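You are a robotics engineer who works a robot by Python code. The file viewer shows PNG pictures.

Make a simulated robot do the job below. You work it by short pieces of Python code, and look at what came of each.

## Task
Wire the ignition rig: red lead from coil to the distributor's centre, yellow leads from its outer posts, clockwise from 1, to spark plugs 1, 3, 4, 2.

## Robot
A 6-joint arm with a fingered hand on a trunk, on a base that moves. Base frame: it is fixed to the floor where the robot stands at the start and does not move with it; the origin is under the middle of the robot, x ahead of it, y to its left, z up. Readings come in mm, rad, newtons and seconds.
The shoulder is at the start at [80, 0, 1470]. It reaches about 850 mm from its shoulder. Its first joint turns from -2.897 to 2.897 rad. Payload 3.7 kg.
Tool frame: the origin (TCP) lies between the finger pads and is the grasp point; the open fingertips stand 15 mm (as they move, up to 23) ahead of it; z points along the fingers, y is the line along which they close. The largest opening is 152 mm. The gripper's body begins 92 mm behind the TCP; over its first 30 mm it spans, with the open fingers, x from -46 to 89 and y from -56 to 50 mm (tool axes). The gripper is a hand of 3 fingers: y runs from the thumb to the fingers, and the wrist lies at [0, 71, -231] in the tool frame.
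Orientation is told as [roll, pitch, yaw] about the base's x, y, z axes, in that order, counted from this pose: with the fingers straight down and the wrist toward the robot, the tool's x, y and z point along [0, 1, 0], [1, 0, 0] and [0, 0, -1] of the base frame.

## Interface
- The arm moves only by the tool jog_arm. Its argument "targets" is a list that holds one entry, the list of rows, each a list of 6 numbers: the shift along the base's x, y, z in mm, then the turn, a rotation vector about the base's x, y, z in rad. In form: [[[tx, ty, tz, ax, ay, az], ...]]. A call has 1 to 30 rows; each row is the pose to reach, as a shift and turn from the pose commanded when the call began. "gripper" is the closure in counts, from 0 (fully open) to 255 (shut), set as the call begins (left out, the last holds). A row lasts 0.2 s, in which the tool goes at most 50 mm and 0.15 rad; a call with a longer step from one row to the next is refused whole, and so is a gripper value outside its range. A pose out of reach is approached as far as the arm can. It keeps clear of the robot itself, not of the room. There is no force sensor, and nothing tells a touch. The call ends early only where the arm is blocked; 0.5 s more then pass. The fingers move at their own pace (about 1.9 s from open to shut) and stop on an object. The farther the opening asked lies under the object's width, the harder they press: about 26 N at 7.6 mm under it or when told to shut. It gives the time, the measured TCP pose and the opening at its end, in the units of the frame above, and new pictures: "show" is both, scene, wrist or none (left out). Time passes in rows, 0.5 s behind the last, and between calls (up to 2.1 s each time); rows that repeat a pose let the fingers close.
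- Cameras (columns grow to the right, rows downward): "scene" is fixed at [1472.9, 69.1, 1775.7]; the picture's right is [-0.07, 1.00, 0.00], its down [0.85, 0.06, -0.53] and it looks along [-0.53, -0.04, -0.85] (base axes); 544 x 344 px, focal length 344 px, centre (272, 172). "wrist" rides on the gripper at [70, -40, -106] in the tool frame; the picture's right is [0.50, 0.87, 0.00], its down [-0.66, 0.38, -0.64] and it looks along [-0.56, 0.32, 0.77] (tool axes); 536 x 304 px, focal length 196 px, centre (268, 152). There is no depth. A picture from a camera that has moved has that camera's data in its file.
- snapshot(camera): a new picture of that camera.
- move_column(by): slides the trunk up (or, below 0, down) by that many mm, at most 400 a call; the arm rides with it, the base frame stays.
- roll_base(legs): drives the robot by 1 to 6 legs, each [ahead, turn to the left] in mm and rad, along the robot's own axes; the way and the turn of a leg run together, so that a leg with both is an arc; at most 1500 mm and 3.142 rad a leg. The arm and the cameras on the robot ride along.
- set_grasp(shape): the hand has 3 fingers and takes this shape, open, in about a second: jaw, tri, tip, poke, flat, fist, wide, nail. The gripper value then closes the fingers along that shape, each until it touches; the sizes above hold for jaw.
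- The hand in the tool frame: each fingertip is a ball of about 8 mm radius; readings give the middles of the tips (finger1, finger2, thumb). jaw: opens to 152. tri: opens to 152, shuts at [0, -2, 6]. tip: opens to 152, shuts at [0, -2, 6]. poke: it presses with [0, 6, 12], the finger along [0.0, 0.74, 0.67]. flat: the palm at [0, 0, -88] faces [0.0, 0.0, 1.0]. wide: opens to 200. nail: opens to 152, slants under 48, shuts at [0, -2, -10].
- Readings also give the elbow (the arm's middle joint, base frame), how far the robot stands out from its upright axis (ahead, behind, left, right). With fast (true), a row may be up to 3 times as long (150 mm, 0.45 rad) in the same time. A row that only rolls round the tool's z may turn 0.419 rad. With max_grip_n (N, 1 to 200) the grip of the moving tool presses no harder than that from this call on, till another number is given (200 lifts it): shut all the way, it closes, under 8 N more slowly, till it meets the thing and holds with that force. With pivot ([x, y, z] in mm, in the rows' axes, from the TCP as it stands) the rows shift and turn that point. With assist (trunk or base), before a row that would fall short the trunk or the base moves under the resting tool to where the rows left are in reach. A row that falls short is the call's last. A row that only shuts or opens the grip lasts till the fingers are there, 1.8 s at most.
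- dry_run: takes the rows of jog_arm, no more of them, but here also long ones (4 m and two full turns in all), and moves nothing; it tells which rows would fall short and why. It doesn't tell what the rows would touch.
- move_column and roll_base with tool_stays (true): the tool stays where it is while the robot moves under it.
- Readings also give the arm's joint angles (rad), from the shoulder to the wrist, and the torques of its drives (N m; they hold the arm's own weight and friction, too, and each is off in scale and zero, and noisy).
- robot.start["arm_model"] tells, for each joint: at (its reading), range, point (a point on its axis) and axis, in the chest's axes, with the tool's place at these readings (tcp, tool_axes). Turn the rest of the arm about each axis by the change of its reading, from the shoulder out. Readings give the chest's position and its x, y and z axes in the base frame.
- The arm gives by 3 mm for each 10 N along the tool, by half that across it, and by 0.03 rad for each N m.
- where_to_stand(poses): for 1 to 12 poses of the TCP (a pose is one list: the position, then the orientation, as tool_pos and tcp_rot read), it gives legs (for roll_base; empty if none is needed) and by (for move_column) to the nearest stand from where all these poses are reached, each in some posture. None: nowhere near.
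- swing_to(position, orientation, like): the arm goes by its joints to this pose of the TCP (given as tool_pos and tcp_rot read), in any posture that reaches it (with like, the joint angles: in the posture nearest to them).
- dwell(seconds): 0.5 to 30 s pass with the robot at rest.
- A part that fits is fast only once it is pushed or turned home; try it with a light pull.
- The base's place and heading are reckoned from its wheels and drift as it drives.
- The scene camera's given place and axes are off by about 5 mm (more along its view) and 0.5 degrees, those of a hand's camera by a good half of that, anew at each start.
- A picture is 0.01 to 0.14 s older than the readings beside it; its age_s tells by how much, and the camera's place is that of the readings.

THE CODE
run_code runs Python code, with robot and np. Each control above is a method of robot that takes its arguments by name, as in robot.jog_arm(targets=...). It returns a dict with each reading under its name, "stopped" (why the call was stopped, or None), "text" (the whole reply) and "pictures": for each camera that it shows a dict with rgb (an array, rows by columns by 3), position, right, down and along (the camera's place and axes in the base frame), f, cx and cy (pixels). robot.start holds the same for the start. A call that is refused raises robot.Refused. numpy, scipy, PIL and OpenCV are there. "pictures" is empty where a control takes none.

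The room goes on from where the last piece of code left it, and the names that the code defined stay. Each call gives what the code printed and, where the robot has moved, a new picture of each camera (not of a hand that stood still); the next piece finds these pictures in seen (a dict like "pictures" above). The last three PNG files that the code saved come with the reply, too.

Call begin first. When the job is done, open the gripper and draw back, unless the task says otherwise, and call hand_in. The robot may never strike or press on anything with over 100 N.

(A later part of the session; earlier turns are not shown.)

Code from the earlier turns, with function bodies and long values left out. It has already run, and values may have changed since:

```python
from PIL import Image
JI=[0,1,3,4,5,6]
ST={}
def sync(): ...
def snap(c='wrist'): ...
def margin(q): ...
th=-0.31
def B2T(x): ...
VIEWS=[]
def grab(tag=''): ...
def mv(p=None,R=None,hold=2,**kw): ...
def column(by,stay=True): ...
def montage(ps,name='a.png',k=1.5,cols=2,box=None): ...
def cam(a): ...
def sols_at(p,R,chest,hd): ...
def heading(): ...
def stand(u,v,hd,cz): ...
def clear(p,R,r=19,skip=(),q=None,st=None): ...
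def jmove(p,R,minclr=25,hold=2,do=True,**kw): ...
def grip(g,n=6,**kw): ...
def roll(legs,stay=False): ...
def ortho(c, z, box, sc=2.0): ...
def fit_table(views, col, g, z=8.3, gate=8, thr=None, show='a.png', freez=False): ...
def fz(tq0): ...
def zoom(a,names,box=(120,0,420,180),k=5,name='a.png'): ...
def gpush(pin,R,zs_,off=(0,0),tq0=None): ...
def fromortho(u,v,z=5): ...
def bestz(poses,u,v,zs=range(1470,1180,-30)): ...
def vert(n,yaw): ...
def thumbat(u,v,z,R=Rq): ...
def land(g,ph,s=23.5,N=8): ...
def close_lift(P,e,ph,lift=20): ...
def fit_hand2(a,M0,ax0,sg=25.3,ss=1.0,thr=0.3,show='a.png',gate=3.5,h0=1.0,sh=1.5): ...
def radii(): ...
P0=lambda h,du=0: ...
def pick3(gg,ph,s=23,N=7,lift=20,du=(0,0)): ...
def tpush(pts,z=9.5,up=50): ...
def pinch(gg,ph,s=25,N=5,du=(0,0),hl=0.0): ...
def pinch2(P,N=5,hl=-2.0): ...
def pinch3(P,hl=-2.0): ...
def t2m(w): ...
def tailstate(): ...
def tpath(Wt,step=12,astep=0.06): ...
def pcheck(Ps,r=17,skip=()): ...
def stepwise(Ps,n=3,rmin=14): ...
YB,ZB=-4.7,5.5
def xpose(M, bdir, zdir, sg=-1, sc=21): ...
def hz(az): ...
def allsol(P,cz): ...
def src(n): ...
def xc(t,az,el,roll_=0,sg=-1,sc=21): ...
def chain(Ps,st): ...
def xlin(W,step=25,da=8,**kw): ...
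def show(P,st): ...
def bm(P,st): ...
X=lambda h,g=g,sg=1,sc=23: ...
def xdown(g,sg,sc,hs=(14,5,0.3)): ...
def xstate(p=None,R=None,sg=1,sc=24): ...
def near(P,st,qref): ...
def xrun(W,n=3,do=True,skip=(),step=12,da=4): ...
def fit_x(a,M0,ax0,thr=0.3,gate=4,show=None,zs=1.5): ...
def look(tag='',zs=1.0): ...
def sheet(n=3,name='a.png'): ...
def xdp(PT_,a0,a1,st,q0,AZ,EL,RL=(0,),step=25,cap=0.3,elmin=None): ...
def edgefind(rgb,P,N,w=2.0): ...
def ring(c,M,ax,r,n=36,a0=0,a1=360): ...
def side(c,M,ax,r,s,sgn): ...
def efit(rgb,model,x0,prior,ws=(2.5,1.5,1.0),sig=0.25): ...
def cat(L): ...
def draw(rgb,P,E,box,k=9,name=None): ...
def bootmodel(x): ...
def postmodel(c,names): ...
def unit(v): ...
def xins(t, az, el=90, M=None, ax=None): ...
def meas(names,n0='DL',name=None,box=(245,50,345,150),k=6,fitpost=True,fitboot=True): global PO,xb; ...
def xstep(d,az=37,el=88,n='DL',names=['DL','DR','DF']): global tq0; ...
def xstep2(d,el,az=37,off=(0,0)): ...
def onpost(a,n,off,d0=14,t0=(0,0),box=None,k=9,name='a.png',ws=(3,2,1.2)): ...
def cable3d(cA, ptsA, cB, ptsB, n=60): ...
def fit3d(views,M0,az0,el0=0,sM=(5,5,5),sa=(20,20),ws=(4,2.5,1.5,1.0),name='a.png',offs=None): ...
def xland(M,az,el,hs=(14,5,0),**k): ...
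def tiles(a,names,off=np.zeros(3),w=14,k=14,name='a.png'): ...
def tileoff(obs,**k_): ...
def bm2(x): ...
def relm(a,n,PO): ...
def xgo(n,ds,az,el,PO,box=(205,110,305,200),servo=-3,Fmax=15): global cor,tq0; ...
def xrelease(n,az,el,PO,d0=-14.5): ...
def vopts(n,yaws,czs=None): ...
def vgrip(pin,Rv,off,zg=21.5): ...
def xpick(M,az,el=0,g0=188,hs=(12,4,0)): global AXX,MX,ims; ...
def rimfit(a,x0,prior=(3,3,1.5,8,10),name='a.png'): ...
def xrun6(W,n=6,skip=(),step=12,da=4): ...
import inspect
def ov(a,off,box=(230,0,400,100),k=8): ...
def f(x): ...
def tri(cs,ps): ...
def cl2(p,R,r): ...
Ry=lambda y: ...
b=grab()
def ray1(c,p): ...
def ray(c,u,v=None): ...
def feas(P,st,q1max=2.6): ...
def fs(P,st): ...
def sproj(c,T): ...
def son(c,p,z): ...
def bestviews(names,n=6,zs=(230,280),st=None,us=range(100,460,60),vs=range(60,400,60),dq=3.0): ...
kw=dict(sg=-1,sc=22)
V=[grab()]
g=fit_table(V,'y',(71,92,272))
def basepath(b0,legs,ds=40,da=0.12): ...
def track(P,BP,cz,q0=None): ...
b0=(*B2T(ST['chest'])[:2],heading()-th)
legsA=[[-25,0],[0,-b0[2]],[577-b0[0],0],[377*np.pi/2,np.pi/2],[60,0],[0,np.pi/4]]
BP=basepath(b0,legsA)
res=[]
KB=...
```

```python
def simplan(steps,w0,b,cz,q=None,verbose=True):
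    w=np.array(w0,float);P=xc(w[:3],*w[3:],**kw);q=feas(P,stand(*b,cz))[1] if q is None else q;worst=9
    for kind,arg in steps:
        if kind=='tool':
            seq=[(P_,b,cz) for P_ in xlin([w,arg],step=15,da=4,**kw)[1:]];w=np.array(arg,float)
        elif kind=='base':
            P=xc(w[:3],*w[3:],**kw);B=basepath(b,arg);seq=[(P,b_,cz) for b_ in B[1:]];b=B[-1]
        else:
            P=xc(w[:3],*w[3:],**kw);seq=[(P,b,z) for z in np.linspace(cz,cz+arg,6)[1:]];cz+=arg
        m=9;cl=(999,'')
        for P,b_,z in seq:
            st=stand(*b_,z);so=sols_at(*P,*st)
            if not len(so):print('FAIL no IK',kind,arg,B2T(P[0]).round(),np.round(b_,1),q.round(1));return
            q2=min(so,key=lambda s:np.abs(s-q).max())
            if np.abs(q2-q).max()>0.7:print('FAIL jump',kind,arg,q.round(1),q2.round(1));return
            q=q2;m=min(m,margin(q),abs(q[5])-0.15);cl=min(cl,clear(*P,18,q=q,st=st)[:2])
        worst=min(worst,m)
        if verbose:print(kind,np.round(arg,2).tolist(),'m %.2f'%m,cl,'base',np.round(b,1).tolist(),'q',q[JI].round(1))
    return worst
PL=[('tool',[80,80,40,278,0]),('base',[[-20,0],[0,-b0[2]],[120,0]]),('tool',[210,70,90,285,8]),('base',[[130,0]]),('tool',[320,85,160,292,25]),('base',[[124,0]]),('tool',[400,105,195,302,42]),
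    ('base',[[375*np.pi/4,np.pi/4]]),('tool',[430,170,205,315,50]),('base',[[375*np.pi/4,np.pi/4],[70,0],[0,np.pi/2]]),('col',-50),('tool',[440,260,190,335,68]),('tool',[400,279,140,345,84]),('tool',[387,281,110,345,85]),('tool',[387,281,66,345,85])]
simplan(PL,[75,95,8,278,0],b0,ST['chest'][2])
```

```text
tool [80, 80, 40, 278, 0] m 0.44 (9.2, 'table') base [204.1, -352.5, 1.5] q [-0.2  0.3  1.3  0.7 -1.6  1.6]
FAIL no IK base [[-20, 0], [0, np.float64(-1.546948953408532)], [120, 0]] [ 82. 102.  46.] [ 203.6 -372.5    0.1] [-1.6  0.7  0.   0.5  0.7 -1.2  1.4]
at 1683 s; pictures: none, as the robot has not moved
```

```python
PL=[('tool',[100,70,50,279,0]),('base',[[-12,0],[0,-b0[2]],[40,0]]),('tool',[170,60,70,283,5]),('base',[[110,0]]),('tool',[250,70,110,287,15]),('base',[[110,0]]),('tool',[330,85,160,292,30]),('base',[[114,0]]),('tool',[400,105,195,300,45]),
    ('base',[[368*np.pi/4,np.pi/4]]),('tool',[430,170,205,315,50]),('base',[[368*np.pi/4,np.pi/4],[70,0],[0,np.pi/2]]),('tool',[440,260,190,335,68]),('tool',[400,279,140,345,84]),('tool',[387,281,110,345,85]),('tool',[387,281,66,345,85])]
for cz in (1370,1400):print(cz,simplan(PL,[75,95,8,278,0],b0,cz))
```

```text
tool [100, 70, 50, 279, 0] m 0.12 (9.0, 'table') base [204.1, -352.5, 1.5] q [-0.1  0.3  1.7  0.7 -1.9  1.8]
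base [[-12.0, 0.0], [0.0, -1.55], [40.0, 0.0]] m 0.13 (40.5, 'table') base [243.8, -364.5, 0.0] q [-1.9  0.6  1.1  0.7 -1.6  1.8]
tool [170, 60, 70, 283, 5] m 0.24 (44.6, 'table') base [243.8, -364.5, 0.0] q [-1.8  0.5  1.4  0.7 -1.8  1.7]
base [[110, 0]] m 0.31 (61.1, 'table') base [353.8, -364.5, 0.0] q [-2.   0.6  1.2  0.7 -1.6  1.8]
tool [250, 70, 110, 287, 15] m 0.24 (67.9, 'table') base [353.8, -364.5, 0.0] q [-1.8  0.5  1.6  0.7 -1.8  1.7]
base [[110, 0]] m 0.30 (95.2, 'plate') base [463.8, -364.5, 0.0] q [-2.   0.6  1.4  0.6 -1.6  1.8]
tool [330, 85, 160, 292, 30] m 0.29 (71.2, 'P4') base [463.8, -364.5, 0.0] q [-1.8  0.4  1.8  0.8 -1.7  1.6]
base [[114, 0]] m 0.36 (71.2, 'P4') base [577.8, -364.5, 0.0] q [-2.1  0.5  1.6  0.6 -1.5  1.7]
tool [400, 105, 195, 300, 45] m 0.42 (68.3, 'P4') base [577.8, -364.5, 0.0] q [-1.9  0.4  1.8  0.8 -1.6  1.4]
base [[289.03, 0.79]] m 0.47 (85.5, 'P4') base [838.1, -256.7, 0.8] q [-1.8  0.4  1.7  0.3 -1.2  1.8]
tool [430, 170, 205, 315, 50] m 0.65 (86.2, 'P4') base [838.1, -256.7, 0.8] q [-1.6  0.5  1.7  0.7 -1.4  1.4]
base [[289.03, 0.79], [70.0, 0.0], [0.0, 1.57]] m 0.26 (103.1, 'P3') base [945.9, 73.7, 3.1] q [ 0.1  0.1  2.3  0.1 -1.3  1.9]
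tool [440, 260, 190, 335, 68] m 0.26 (95.6, 'P3') base [945.9, 73.7, 3.1] q [ 0.7 -0.1  2.1  1.  -1.2  0.9]
tool [400, 279, 140, 345, 84] m 0.53 (49.1, 'P2') base [945.9, 73.7, 3.1] q [ 0.8  0.   1.6  1.5 -1.2  0.1]
tool [387, 281, 110, 345, 85] m 0.80 (18.3, 'P2') base [945.9, 73.7, 3.1] q [ 0.8  0.1  1.4  1.5 -1.2 -0. ]
tool [387, 281, 66, 345, 85] m 0.82 (-2.5, 'block') base [945.9, 73.7, 3.1] q [ 0.8  0.1  1.2  1.6 -1.2 -0.2]
1370 0.12265383921903905
tool [100, 70, 50, 279, 0] m 0.20 (9.0, 'table') base [204.1, -352.5, 1.5] q [-0.1  0.2  1.6  0.7 -1.8  1.7]
base [[-12.0, 0.0], [0.0, -1.55], [40.0, 0.0]] m 0.21 (40.5, 'table') base [243.8, -364.5, 0.0] q [-1.9  0.6  0.9  0.7 -1.5  1.7]
tool [170, 60, 70, 283, 5] m 0.32 (44.6, 'table') base [243.8, -364.5, 0.0] q [-1.8  0.5  1.3  0.7 -1.7  1.6]
base [[110, 0]] m 0.39 (61.1, 'table') base [353.8, -364.5, 0.0] q [-2.   0.6  1.1  0.7 -1.5  1.7]
tool [250, 70, 110, 287, 15] m 0.32 (67.9, 'table') base [353.8, -364.5, 0.0] q [-1.8  0.4  1.5  0.7 -1.7  1.6]
base [[110, 0]] m 0.38 (95.2, 'plate') base [463.8, -364.5, 0.0] q [-2.   0.5  1.3  0.6 -1.5  1.7]
tool [330, 85, 160, 292, 30] m 0.36 (71.2, 'P4') base [463.8, -364.5, 0.0] q [-1.8  0.4  1.7  0.8 -1.6  1.5]
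base [[114, 0]] m 0.43 (71.2, 'P4') base [577.8, -364.5, 0.0] q [-2.1  0.5  1.5  0.6 -1.4  1.6]
tool [400, 105, 195, 300, 45] m 0.48 (68.3, 'P4') base [577.8, -364.5, 0.0] q [-1.9  0.4  1.8  0.8 -1.5  1.3]
base [[289.03, 0.79]] m 0.54 (85.5, 'P4') base [838.1, -256.7, 0.8] q [-1.8  0.4  1.7  0.3 -1.1  1.8]
tool [430, 170, 205, 315, 50] m 0.72 (86.2, 'P4') base [838.1, -256.7, 0.8] q [-1.6  0.4  1.6  0.8 -1.3  1.3]
base [[289.03, 0.79], [70.0, 0.0], [0.0, 1.57]] m 0.33 (103.1, 'P3') base [945.9, 73.7, 3.1] q [ 0.1  0.   2.2  0.2 -1.2  1.9]
tool [440, 260, 190, 335, 68] m 0.34 (95.6, 'P3') base [945.9, 73.7, 3.1] q [ 0.7 -0.1  2.   1.  -1.2  0.8]
tool [400, 279, 140, 345, 84] m 0.63 (49.1, 'P2') base [945.9, 73.7, 3.1] q [ 0.8  0.1  1.5  1.5 -1.2  0. ]
tool [387, 281, 110, 345, 85] m 0.80 (18.3, 'P2') base [945.9, 73.7, 3.1] q [ 0.8  0.1  1.2  1.6 -1.2 -0.2]
tool [387, 281, 66, 345, 85] m 0.81 (-2.5, 'block') base [945.9, 73.7, 3.1] q [ 0.8  0.2  1.   1.7 -1.2 -0.4]
1400 0.2035335614238194
at 1683 s; pictures: none, as the robot has not moved
```

```python
column(1400-ST['chest'][2],stay=True);print(ST['chest'],YB,ZB)
mv(*xc([75.3,94.5,32],278,0,**kw),step=8,hold=3,gripper=188,max_grip_n=200);V=[grab()];g=fit_table(V,'y',(75,94,278),z=10,show='b.png')
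Mx=np.array([g[0],g[1],8.3]);tq0=np.array(ST['r']['joint torques'])
xland(Mx,g[2],0,(12,6,3));print(fz(tq0));xland(Mx,g[2],0,(1,));print(fz(tq0));a=grab();montage([a],'a.png',5,1,(190,60,350,200))
```

```text
[ 568.2 -615.6 1399.7] -4.7 5.5
boot at [75.04 91.81] z 10.0 az 278.6 n [107] rms 0.19
h 12 err [ 0.6  0.8 -0.1] tips z [19.2 19.7 20.2] [28.8 28.7 28.1]
h 6 err [-0.4 -1.6 -0.2] tips z [13.3 13.8 14.3] [28.8 28.7 28.1]
h 3 err [-0.4  1.4 -0.2] tips z [10.3 10.8 11.3] [28.8 28.7 28.1]
[-0.16  0.32 -0.22]
h 1 err [ 1.5  0.9 -0. ] tips z [8.1 8.6 9.1] [28.8 28.7 28.1]
[-0.13  0.25 -0.22]
at 1690 s; pictures: scene, wrist, b.png, a.png
```

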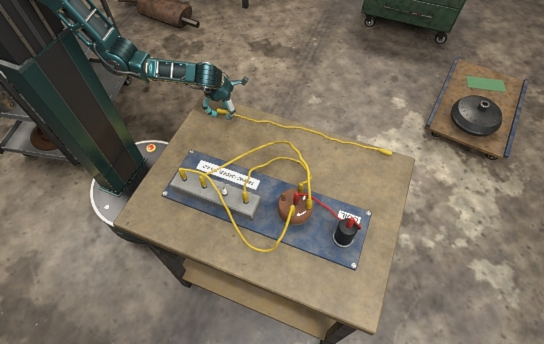

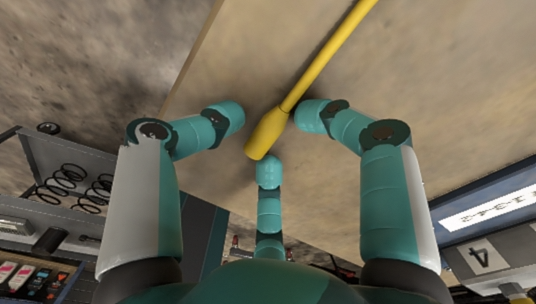

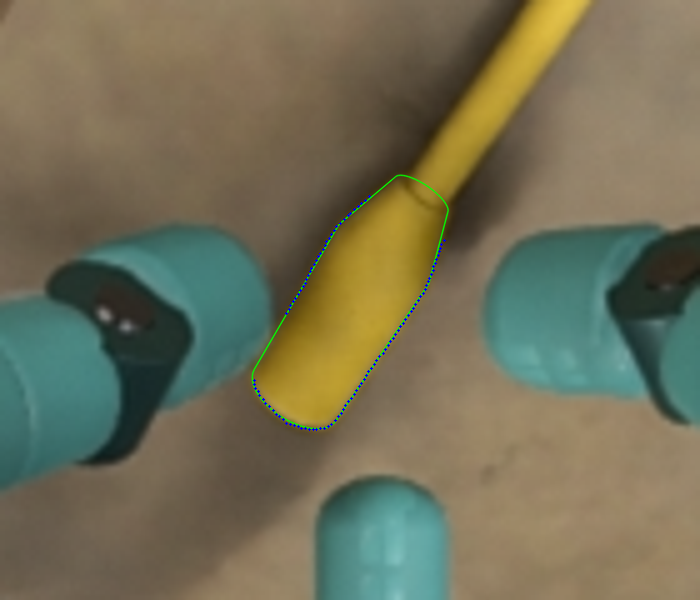

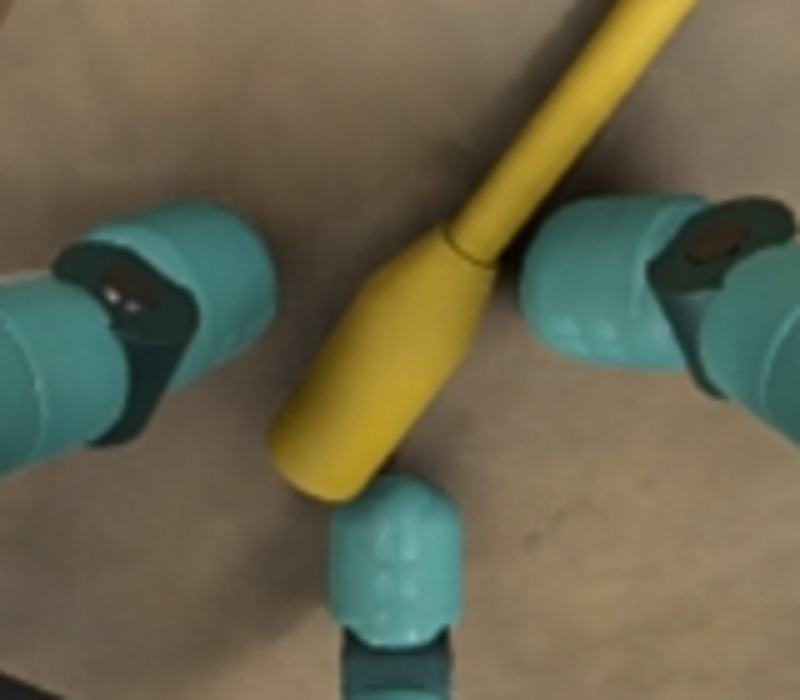

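```python
g=fit_table([a],'y',g,z=8.3,show=None);Mx=np.array([g[0],g[1],8.3])
ok=xpick(Mx,g[2],0,hs=(3,0,-0.8));print(ok,radii())
```

```text
boot at [74.6  91.77] z 8.3 az 278.8 n [118] rms 0.27
h 3 err [ 0.8 -0.4 -0.1] tips z [10.2 10.7 11.2] [28.8 28.7 28.1]
h 0 err [0.7 0.4 0.4] tips z [6.7 7.2 7.7] [28.8 28.7 28.1]
h -0.8 err [ 0.5  0.  -0.5] tips z [7.6 7.2 7.8] [27.8 28.7 28.1]
open [[24.0, 14.0, 5.9], [-25.1, 13.9, 6.3], [0.9, -28.1, 5.7]] M [-18.74  -3.99   3.56] ax [ 1.    0.01 -0.01] dist [17.91 18.13 24.38] s [42.84 -6.26 19.43] dz [2.92 2.65 2.4 ] n 141
4.5 [[15.4, 8.9, 5.9], [-16.9, 9.8, 4.8], [0.1, -18.7, 5.4]] M [-19.31  -5.85   3.83] ax [ 1.    0.   -0.06] dist [15.29 15.68 13.2 ] s [34.54  2.38 19.24] dz [4.29 1.12 2.81] n 71
[7.3 8.5 8. ]
up [[15.7, 9.6, 4.8], [-16.9, 9.8, 4.8], [0.1, -18.7, 5.4]] M [-18.96  -6.05   3.34] ax [ 1.    0.02 -0.06] dist [15.46 15.89 13.34] s [34.77  2.23 18.7 ] dz [3.43 1.59 3.12] n 76
7 [[15.7, 9.6, 4.8], [-15.2, 9.2, 3.7], [-0.1, -17.3, 5.6]] M [-20.68  -4.7    4.17] ax [ 1.   -0.01 -0.04] dist [14.97 13.98 12.51] s [36.11  5.29 20.68] dz [ 2.08 -0.26  2.26] n 74
9.5 [[14.8, 8.8, 4.9], [-13.6, 7.5, 3.7], [-0.1, -17.3, 5.6]] M [-20.66  -4.82   3.88] ax [ 1.   -0.02 -0.05] dist [14.59 12.46 12.42] s [35.09  6.82 20.66] dz [2.92 0.19 2.84] n 61
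12 [[14.9, 7.9, 4.0], [-13.6, 7.5, 3.7], [-0.1, -17.3, 5.6]] M [-20.92  -4.99   3.93] ax [ 1.   -0.   -0.04] dist [13.05 12.51 12.49] s [35.76  7.29 20.78] dz [1.34 0.03 2.41] n 64
True [16.9 15.5 17.3]
at 1700 s; pictures: scene, wrist, a.png
```

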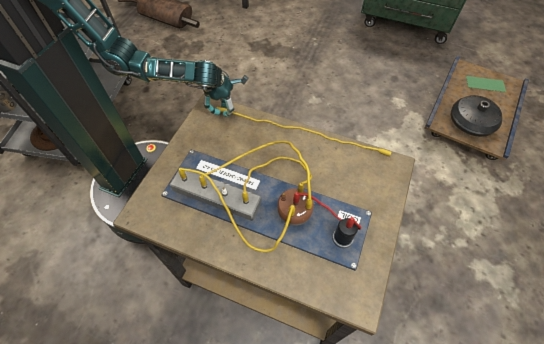

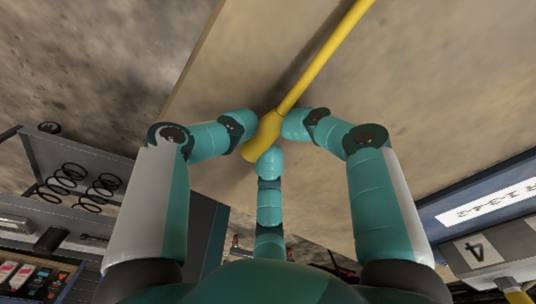

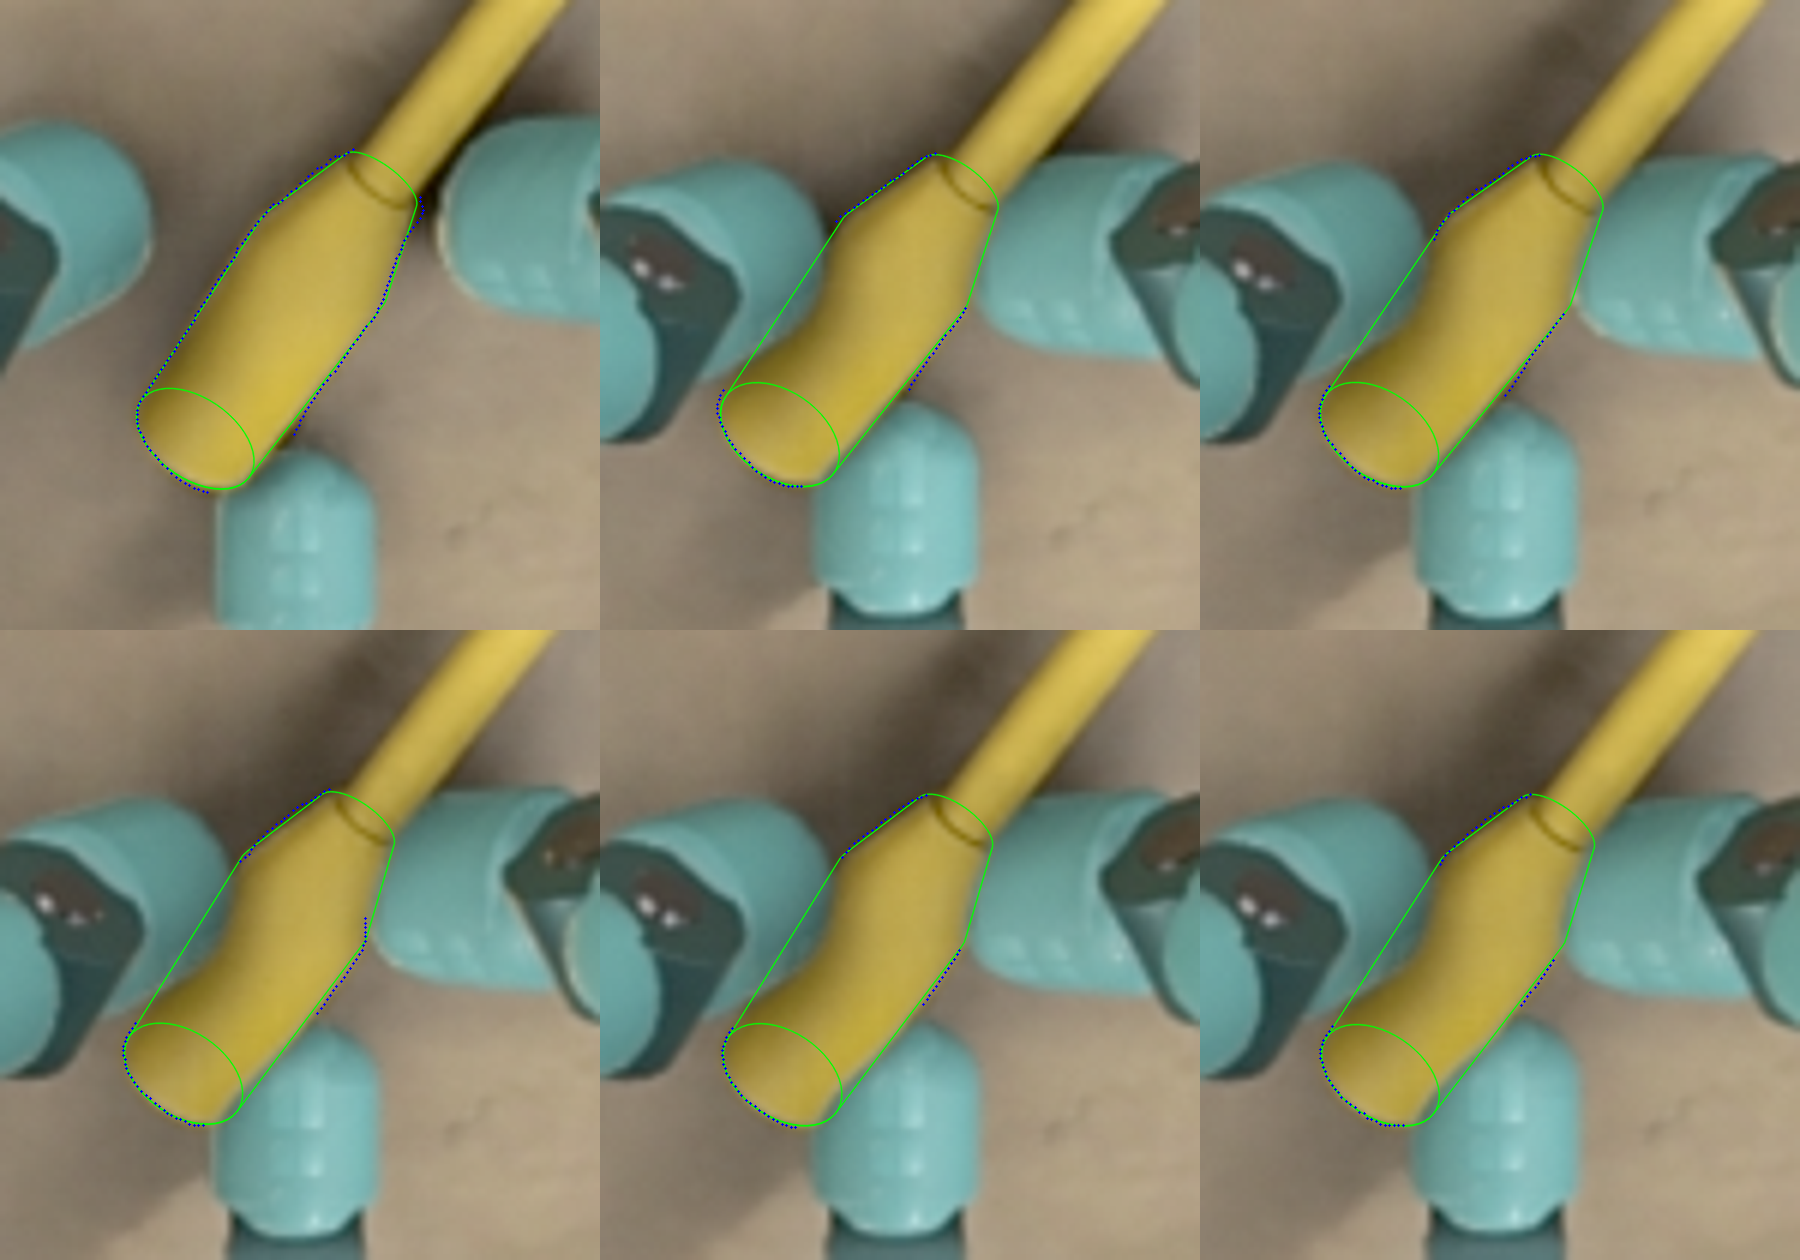

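```python
def hdT():return (heading()-th+np.pi)%(2*np.pi)-np.pi
def tl(w,**k):
    w0=np.r_[xstate(**kw),0];w=np.r_[w,0] if len(w)==5 else np.array(w,float)
    w0[3]=w[3]+(w0[3]-w[3]+180)%360-180
    L=xrun6([w0,w],n=12,**k)
    if L is None:raise Exception('path')
    r_=radii()
    if r_[2]<15 or r_[:2].min()<9.5:raise Exception('grip')
    return L[-1]
def bs(legs):
    r=roll(legs,stay=True);print(radii())
    if r['stopped']:raise Exception('base stopped')
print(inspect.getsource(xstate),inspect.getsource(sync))
tl([100,75,50,280,0]);S=[snap('scene')];Wv=[grab()]
bs([[-12,0],[0,-hdT()],[40,0]]);tl([170,70,70,284,5]);S.append(snap('scene'));Wv.append(grab())
montage(S,'a.png',2.4,2,(100,50,440,300));montage(Wv,'b.png',1.6,2)
```

```text
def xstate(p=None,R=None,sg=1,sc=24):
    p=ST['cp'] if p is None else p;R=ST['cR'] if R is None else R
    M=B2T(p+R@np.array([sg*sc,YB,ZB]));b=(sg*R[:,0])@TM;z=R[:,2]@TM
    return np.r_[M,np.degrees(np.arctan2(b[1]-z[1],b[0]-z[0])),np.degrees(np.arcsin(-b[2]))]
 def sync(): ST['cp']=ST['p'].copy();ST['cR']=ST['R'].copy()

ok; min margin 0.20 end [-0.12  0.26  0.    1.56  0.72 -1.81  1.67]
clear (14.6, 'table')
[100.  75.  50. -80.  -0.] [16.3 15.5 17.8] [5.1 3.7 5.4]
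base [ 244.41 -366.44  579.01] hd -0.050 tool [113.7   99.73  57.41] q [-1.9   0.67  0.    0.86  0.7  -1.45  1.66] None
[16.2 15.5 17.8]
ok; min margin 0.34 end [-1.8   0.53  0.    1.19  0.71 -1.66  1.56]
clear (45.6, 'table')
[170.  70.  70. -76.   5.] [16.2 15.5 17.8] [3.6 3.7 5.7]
at 1719 s; pictures: scene, wrist, a.png, b.png
```

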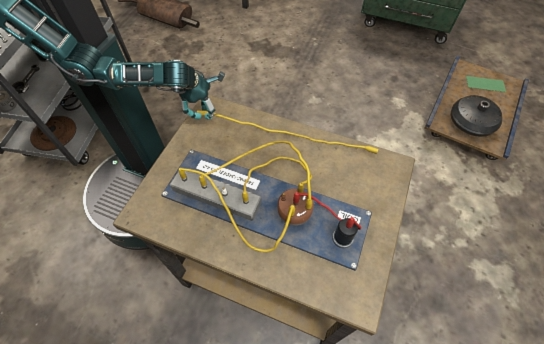

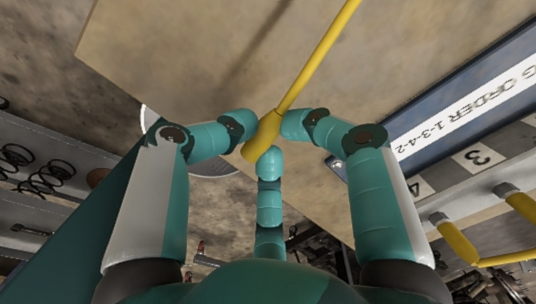

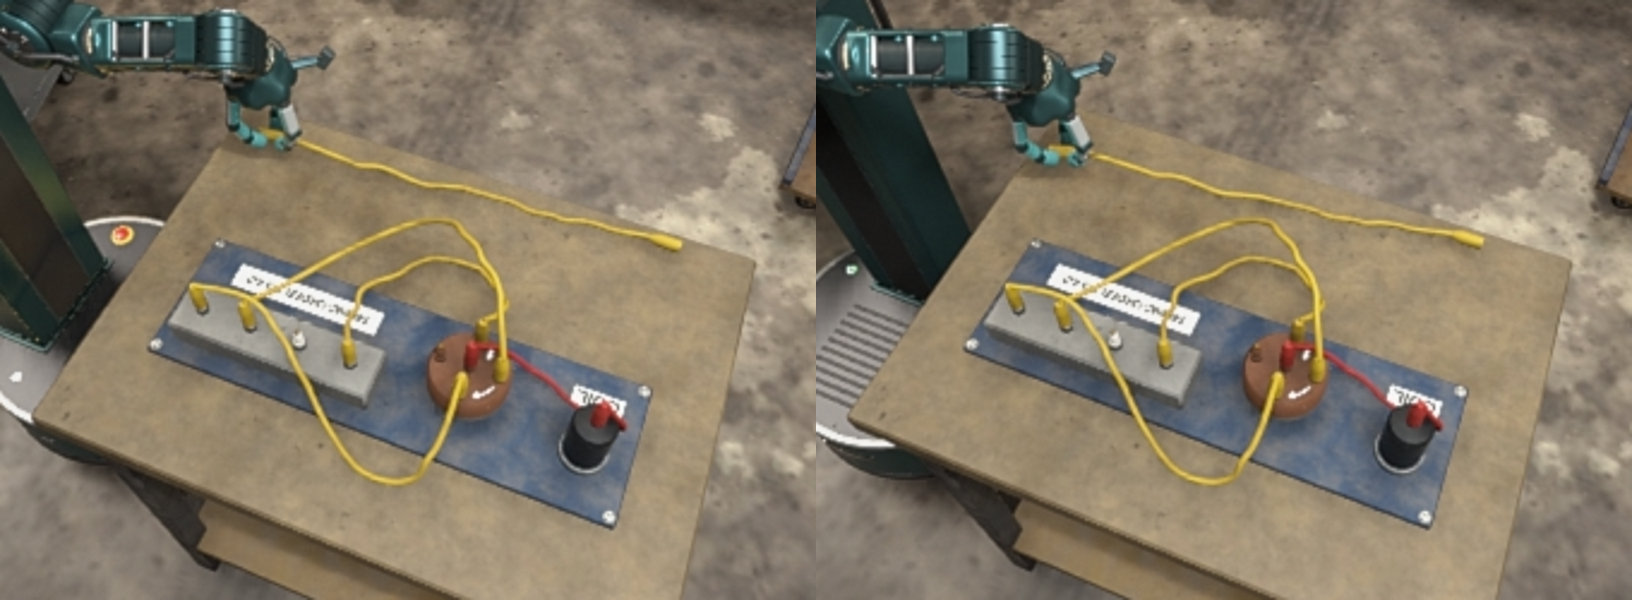

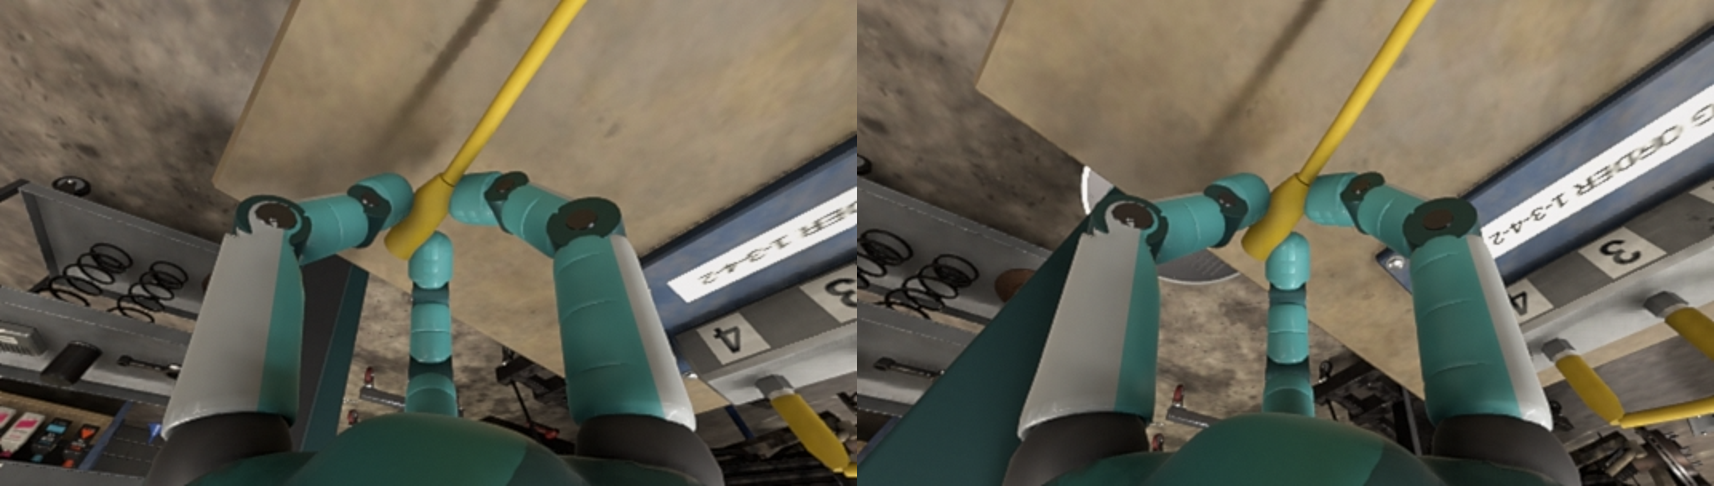

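```python
S=[];Wv=[]
bs([[110,0.04]]);tl([250,70,120,288,15]);bs([[110,0]]);tl([325,85,180,294,30]);S.append(snap('scene'));Wv.append(grab())
bs([[577-B2T(ST['chest'])[0],-hdT()]]);tl([390,105,225,300,42]);S.append(snap('scene'));Wv.append(grab())
montage(S,'a.png',2.4,2,(80,50,420,300));montage(Wv,'b.png',1.6,2)
```

```text
base [ 355.28 -370.07  577.61] hd -0.012 tool [172.49  91.46  77.41] q [-1.98  0.65  0.    0.98  0.68 -1.45  1.67] None
[16.2 15.5 17.8]
ok; min margin 0.29 end [-1.82  0.46  0.    1.5   0.73 -1.72  1.59]
clear (67.4, 'table')
[250.  70. 120. -72.  15.] [16.2 17.6 16.8] [3.6 3.9 5. ]
base [ 465.12 -373.59  578.31] hd -0.009 tool [247.4   89.75 131.71] q [-2.04  0.58  0.    1.28  0.65 -1.51  1.7 ] None
[16.1 16.9 16.8]
ok; min margin 0.32 end [-1.85  0.43  0.    1.71  0.77 -1.69  1.51]
clear (88.1, 'P4')
[325.  85. 180. -66.  30.] [16.1 17.5 16.8] [4.6 4.  5. ]
base [ 573.44 -372.21  578.81] hd -0.000 tool [320.58 100.44 195.91] q [-2.08  0.55  0.    1.5   0.65 -1.5   1.61] None
[16.1 18.6 16.8]
ok; min margin 0.39 end [-1.89  0.45  0.    1.75  0.83 -1.61  1.39]
clear (89.4, 'P4')
[390. 105. 225. -60.  42.] [16.1 18.6 16.8] [4.6 3.9 5. ]
at 1738 s; pictures: scene, wrist, a.png, b.png
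```

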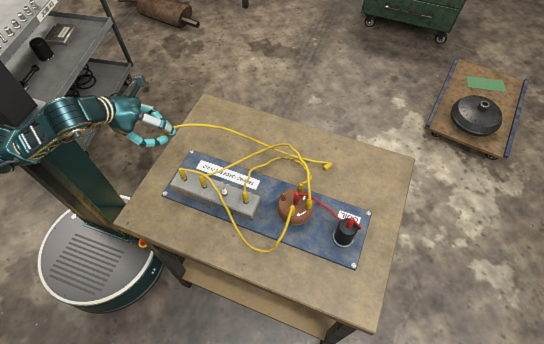

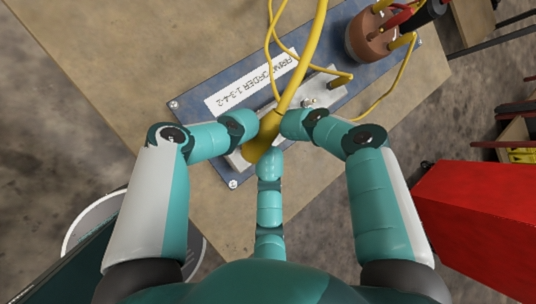

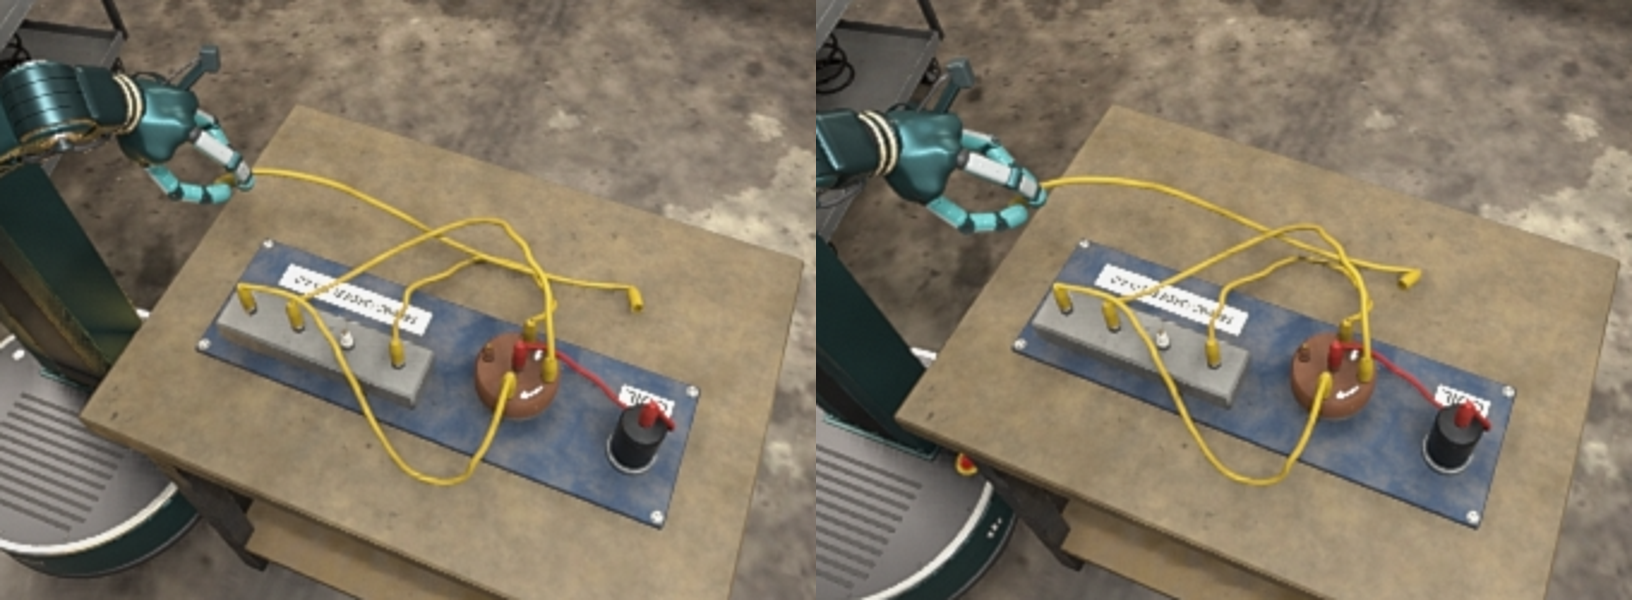

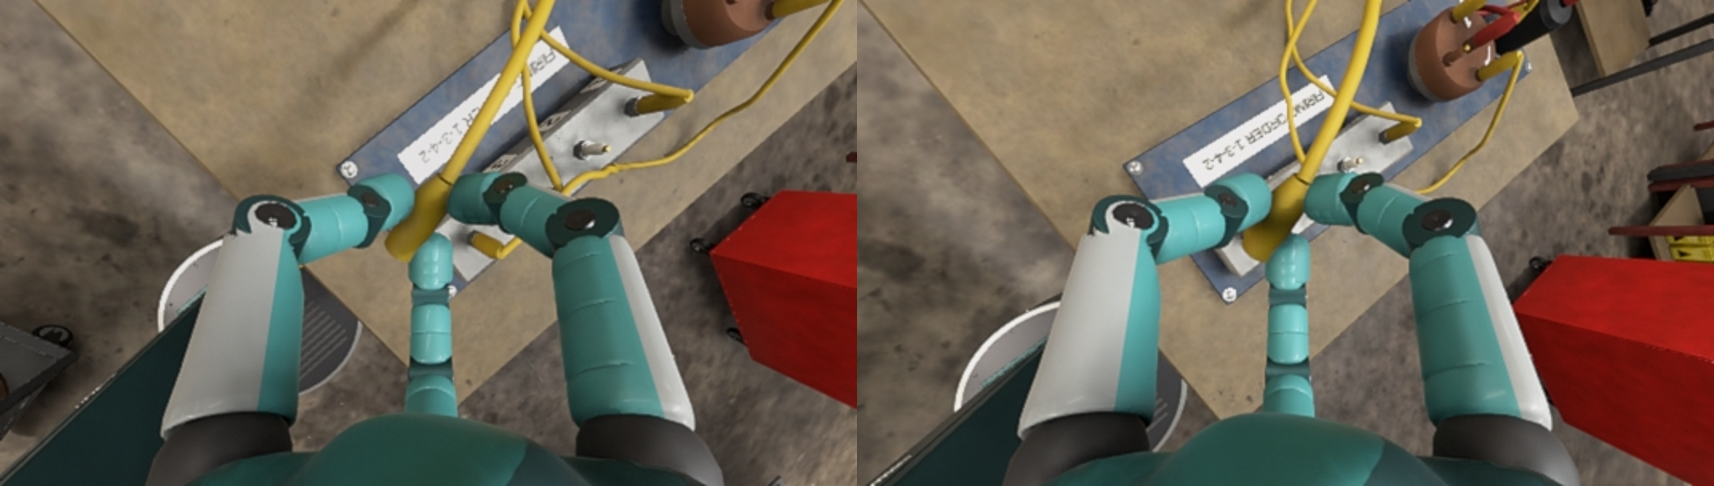

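```python
S=[];Wv=[]
bs([[372*np.pi/4,np.pi/4]]);tl([420,165,215,312,50]);S.append(snap('scene'));Wv.append(grab())
b=B2T(ST['chest']);print(b,hdT())
bs([[372*np.pi/4,np.pi/2-hdT()]]);S.append(snap('scene'));Wv.append(grab())
montage(S,'a.png',1.6,2);montage(Wv,'b.png',1.6,2)
```

```text
base [ 846.01 -265.04  578.91] hd 0.776 tool [399.22 122.64 244.51] q [-1.8   0.51  0.    1.66  0.35 -1.26  1.84] None
[16.2 18.6 16.8]
ok; min margin 0.76 end [-1.6   0.48  0.    1.58  0.68 -1.24  1.37]
clear (108.6, 'P4')
[420. 165. 215. -48.  50.] [ 7.7 10.   7. ] [8.6 6.8 7.6]
grip changing
Traceback (most recent call last):
  File "code346", line 2, in <module>
    bs([[372*np.pi/4,np.pi/4]]);tl([420,165,215,312,50]);S.append(snap('scene'));Wv.append(grab())
                                ~~^^^^^^^^^^^^^^^^^^^^^^
  File "code344", line 8, in tl
    if r_[2]<15 or r_[:2].min()<9.5:raise Exception('grip')
                                    ^^^^^^^^^^^^^^^^^^^^^^^
Exception: grip
at 1747 s; pictures: scene, wrist
```

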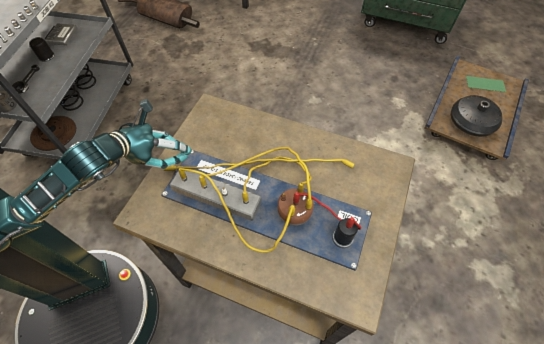

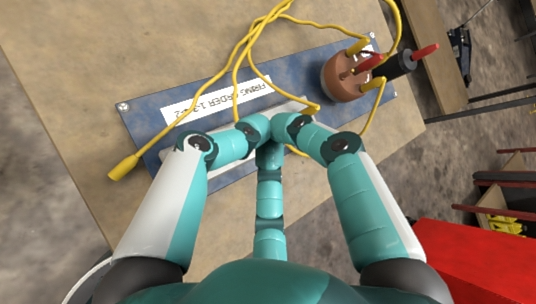

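```python
grip(60,8,max_grip_n=200);a=grab();c=cam(a)
Image.fromarray(ortho(c,6,(80,560,-30,720),2.0)).save('a.png');s=snap('scene');montage([s],'b.png',5,1,(120,100,400,270))
montage([VIEWS[-5],VIEWS[-4],VIEWS[-3],VIEWS[-2]],'c.png',4,4,(215,70,335,190))
```

```text
at 1751 s; pictures: scene, wrist, a.png, b.png, c.png
```

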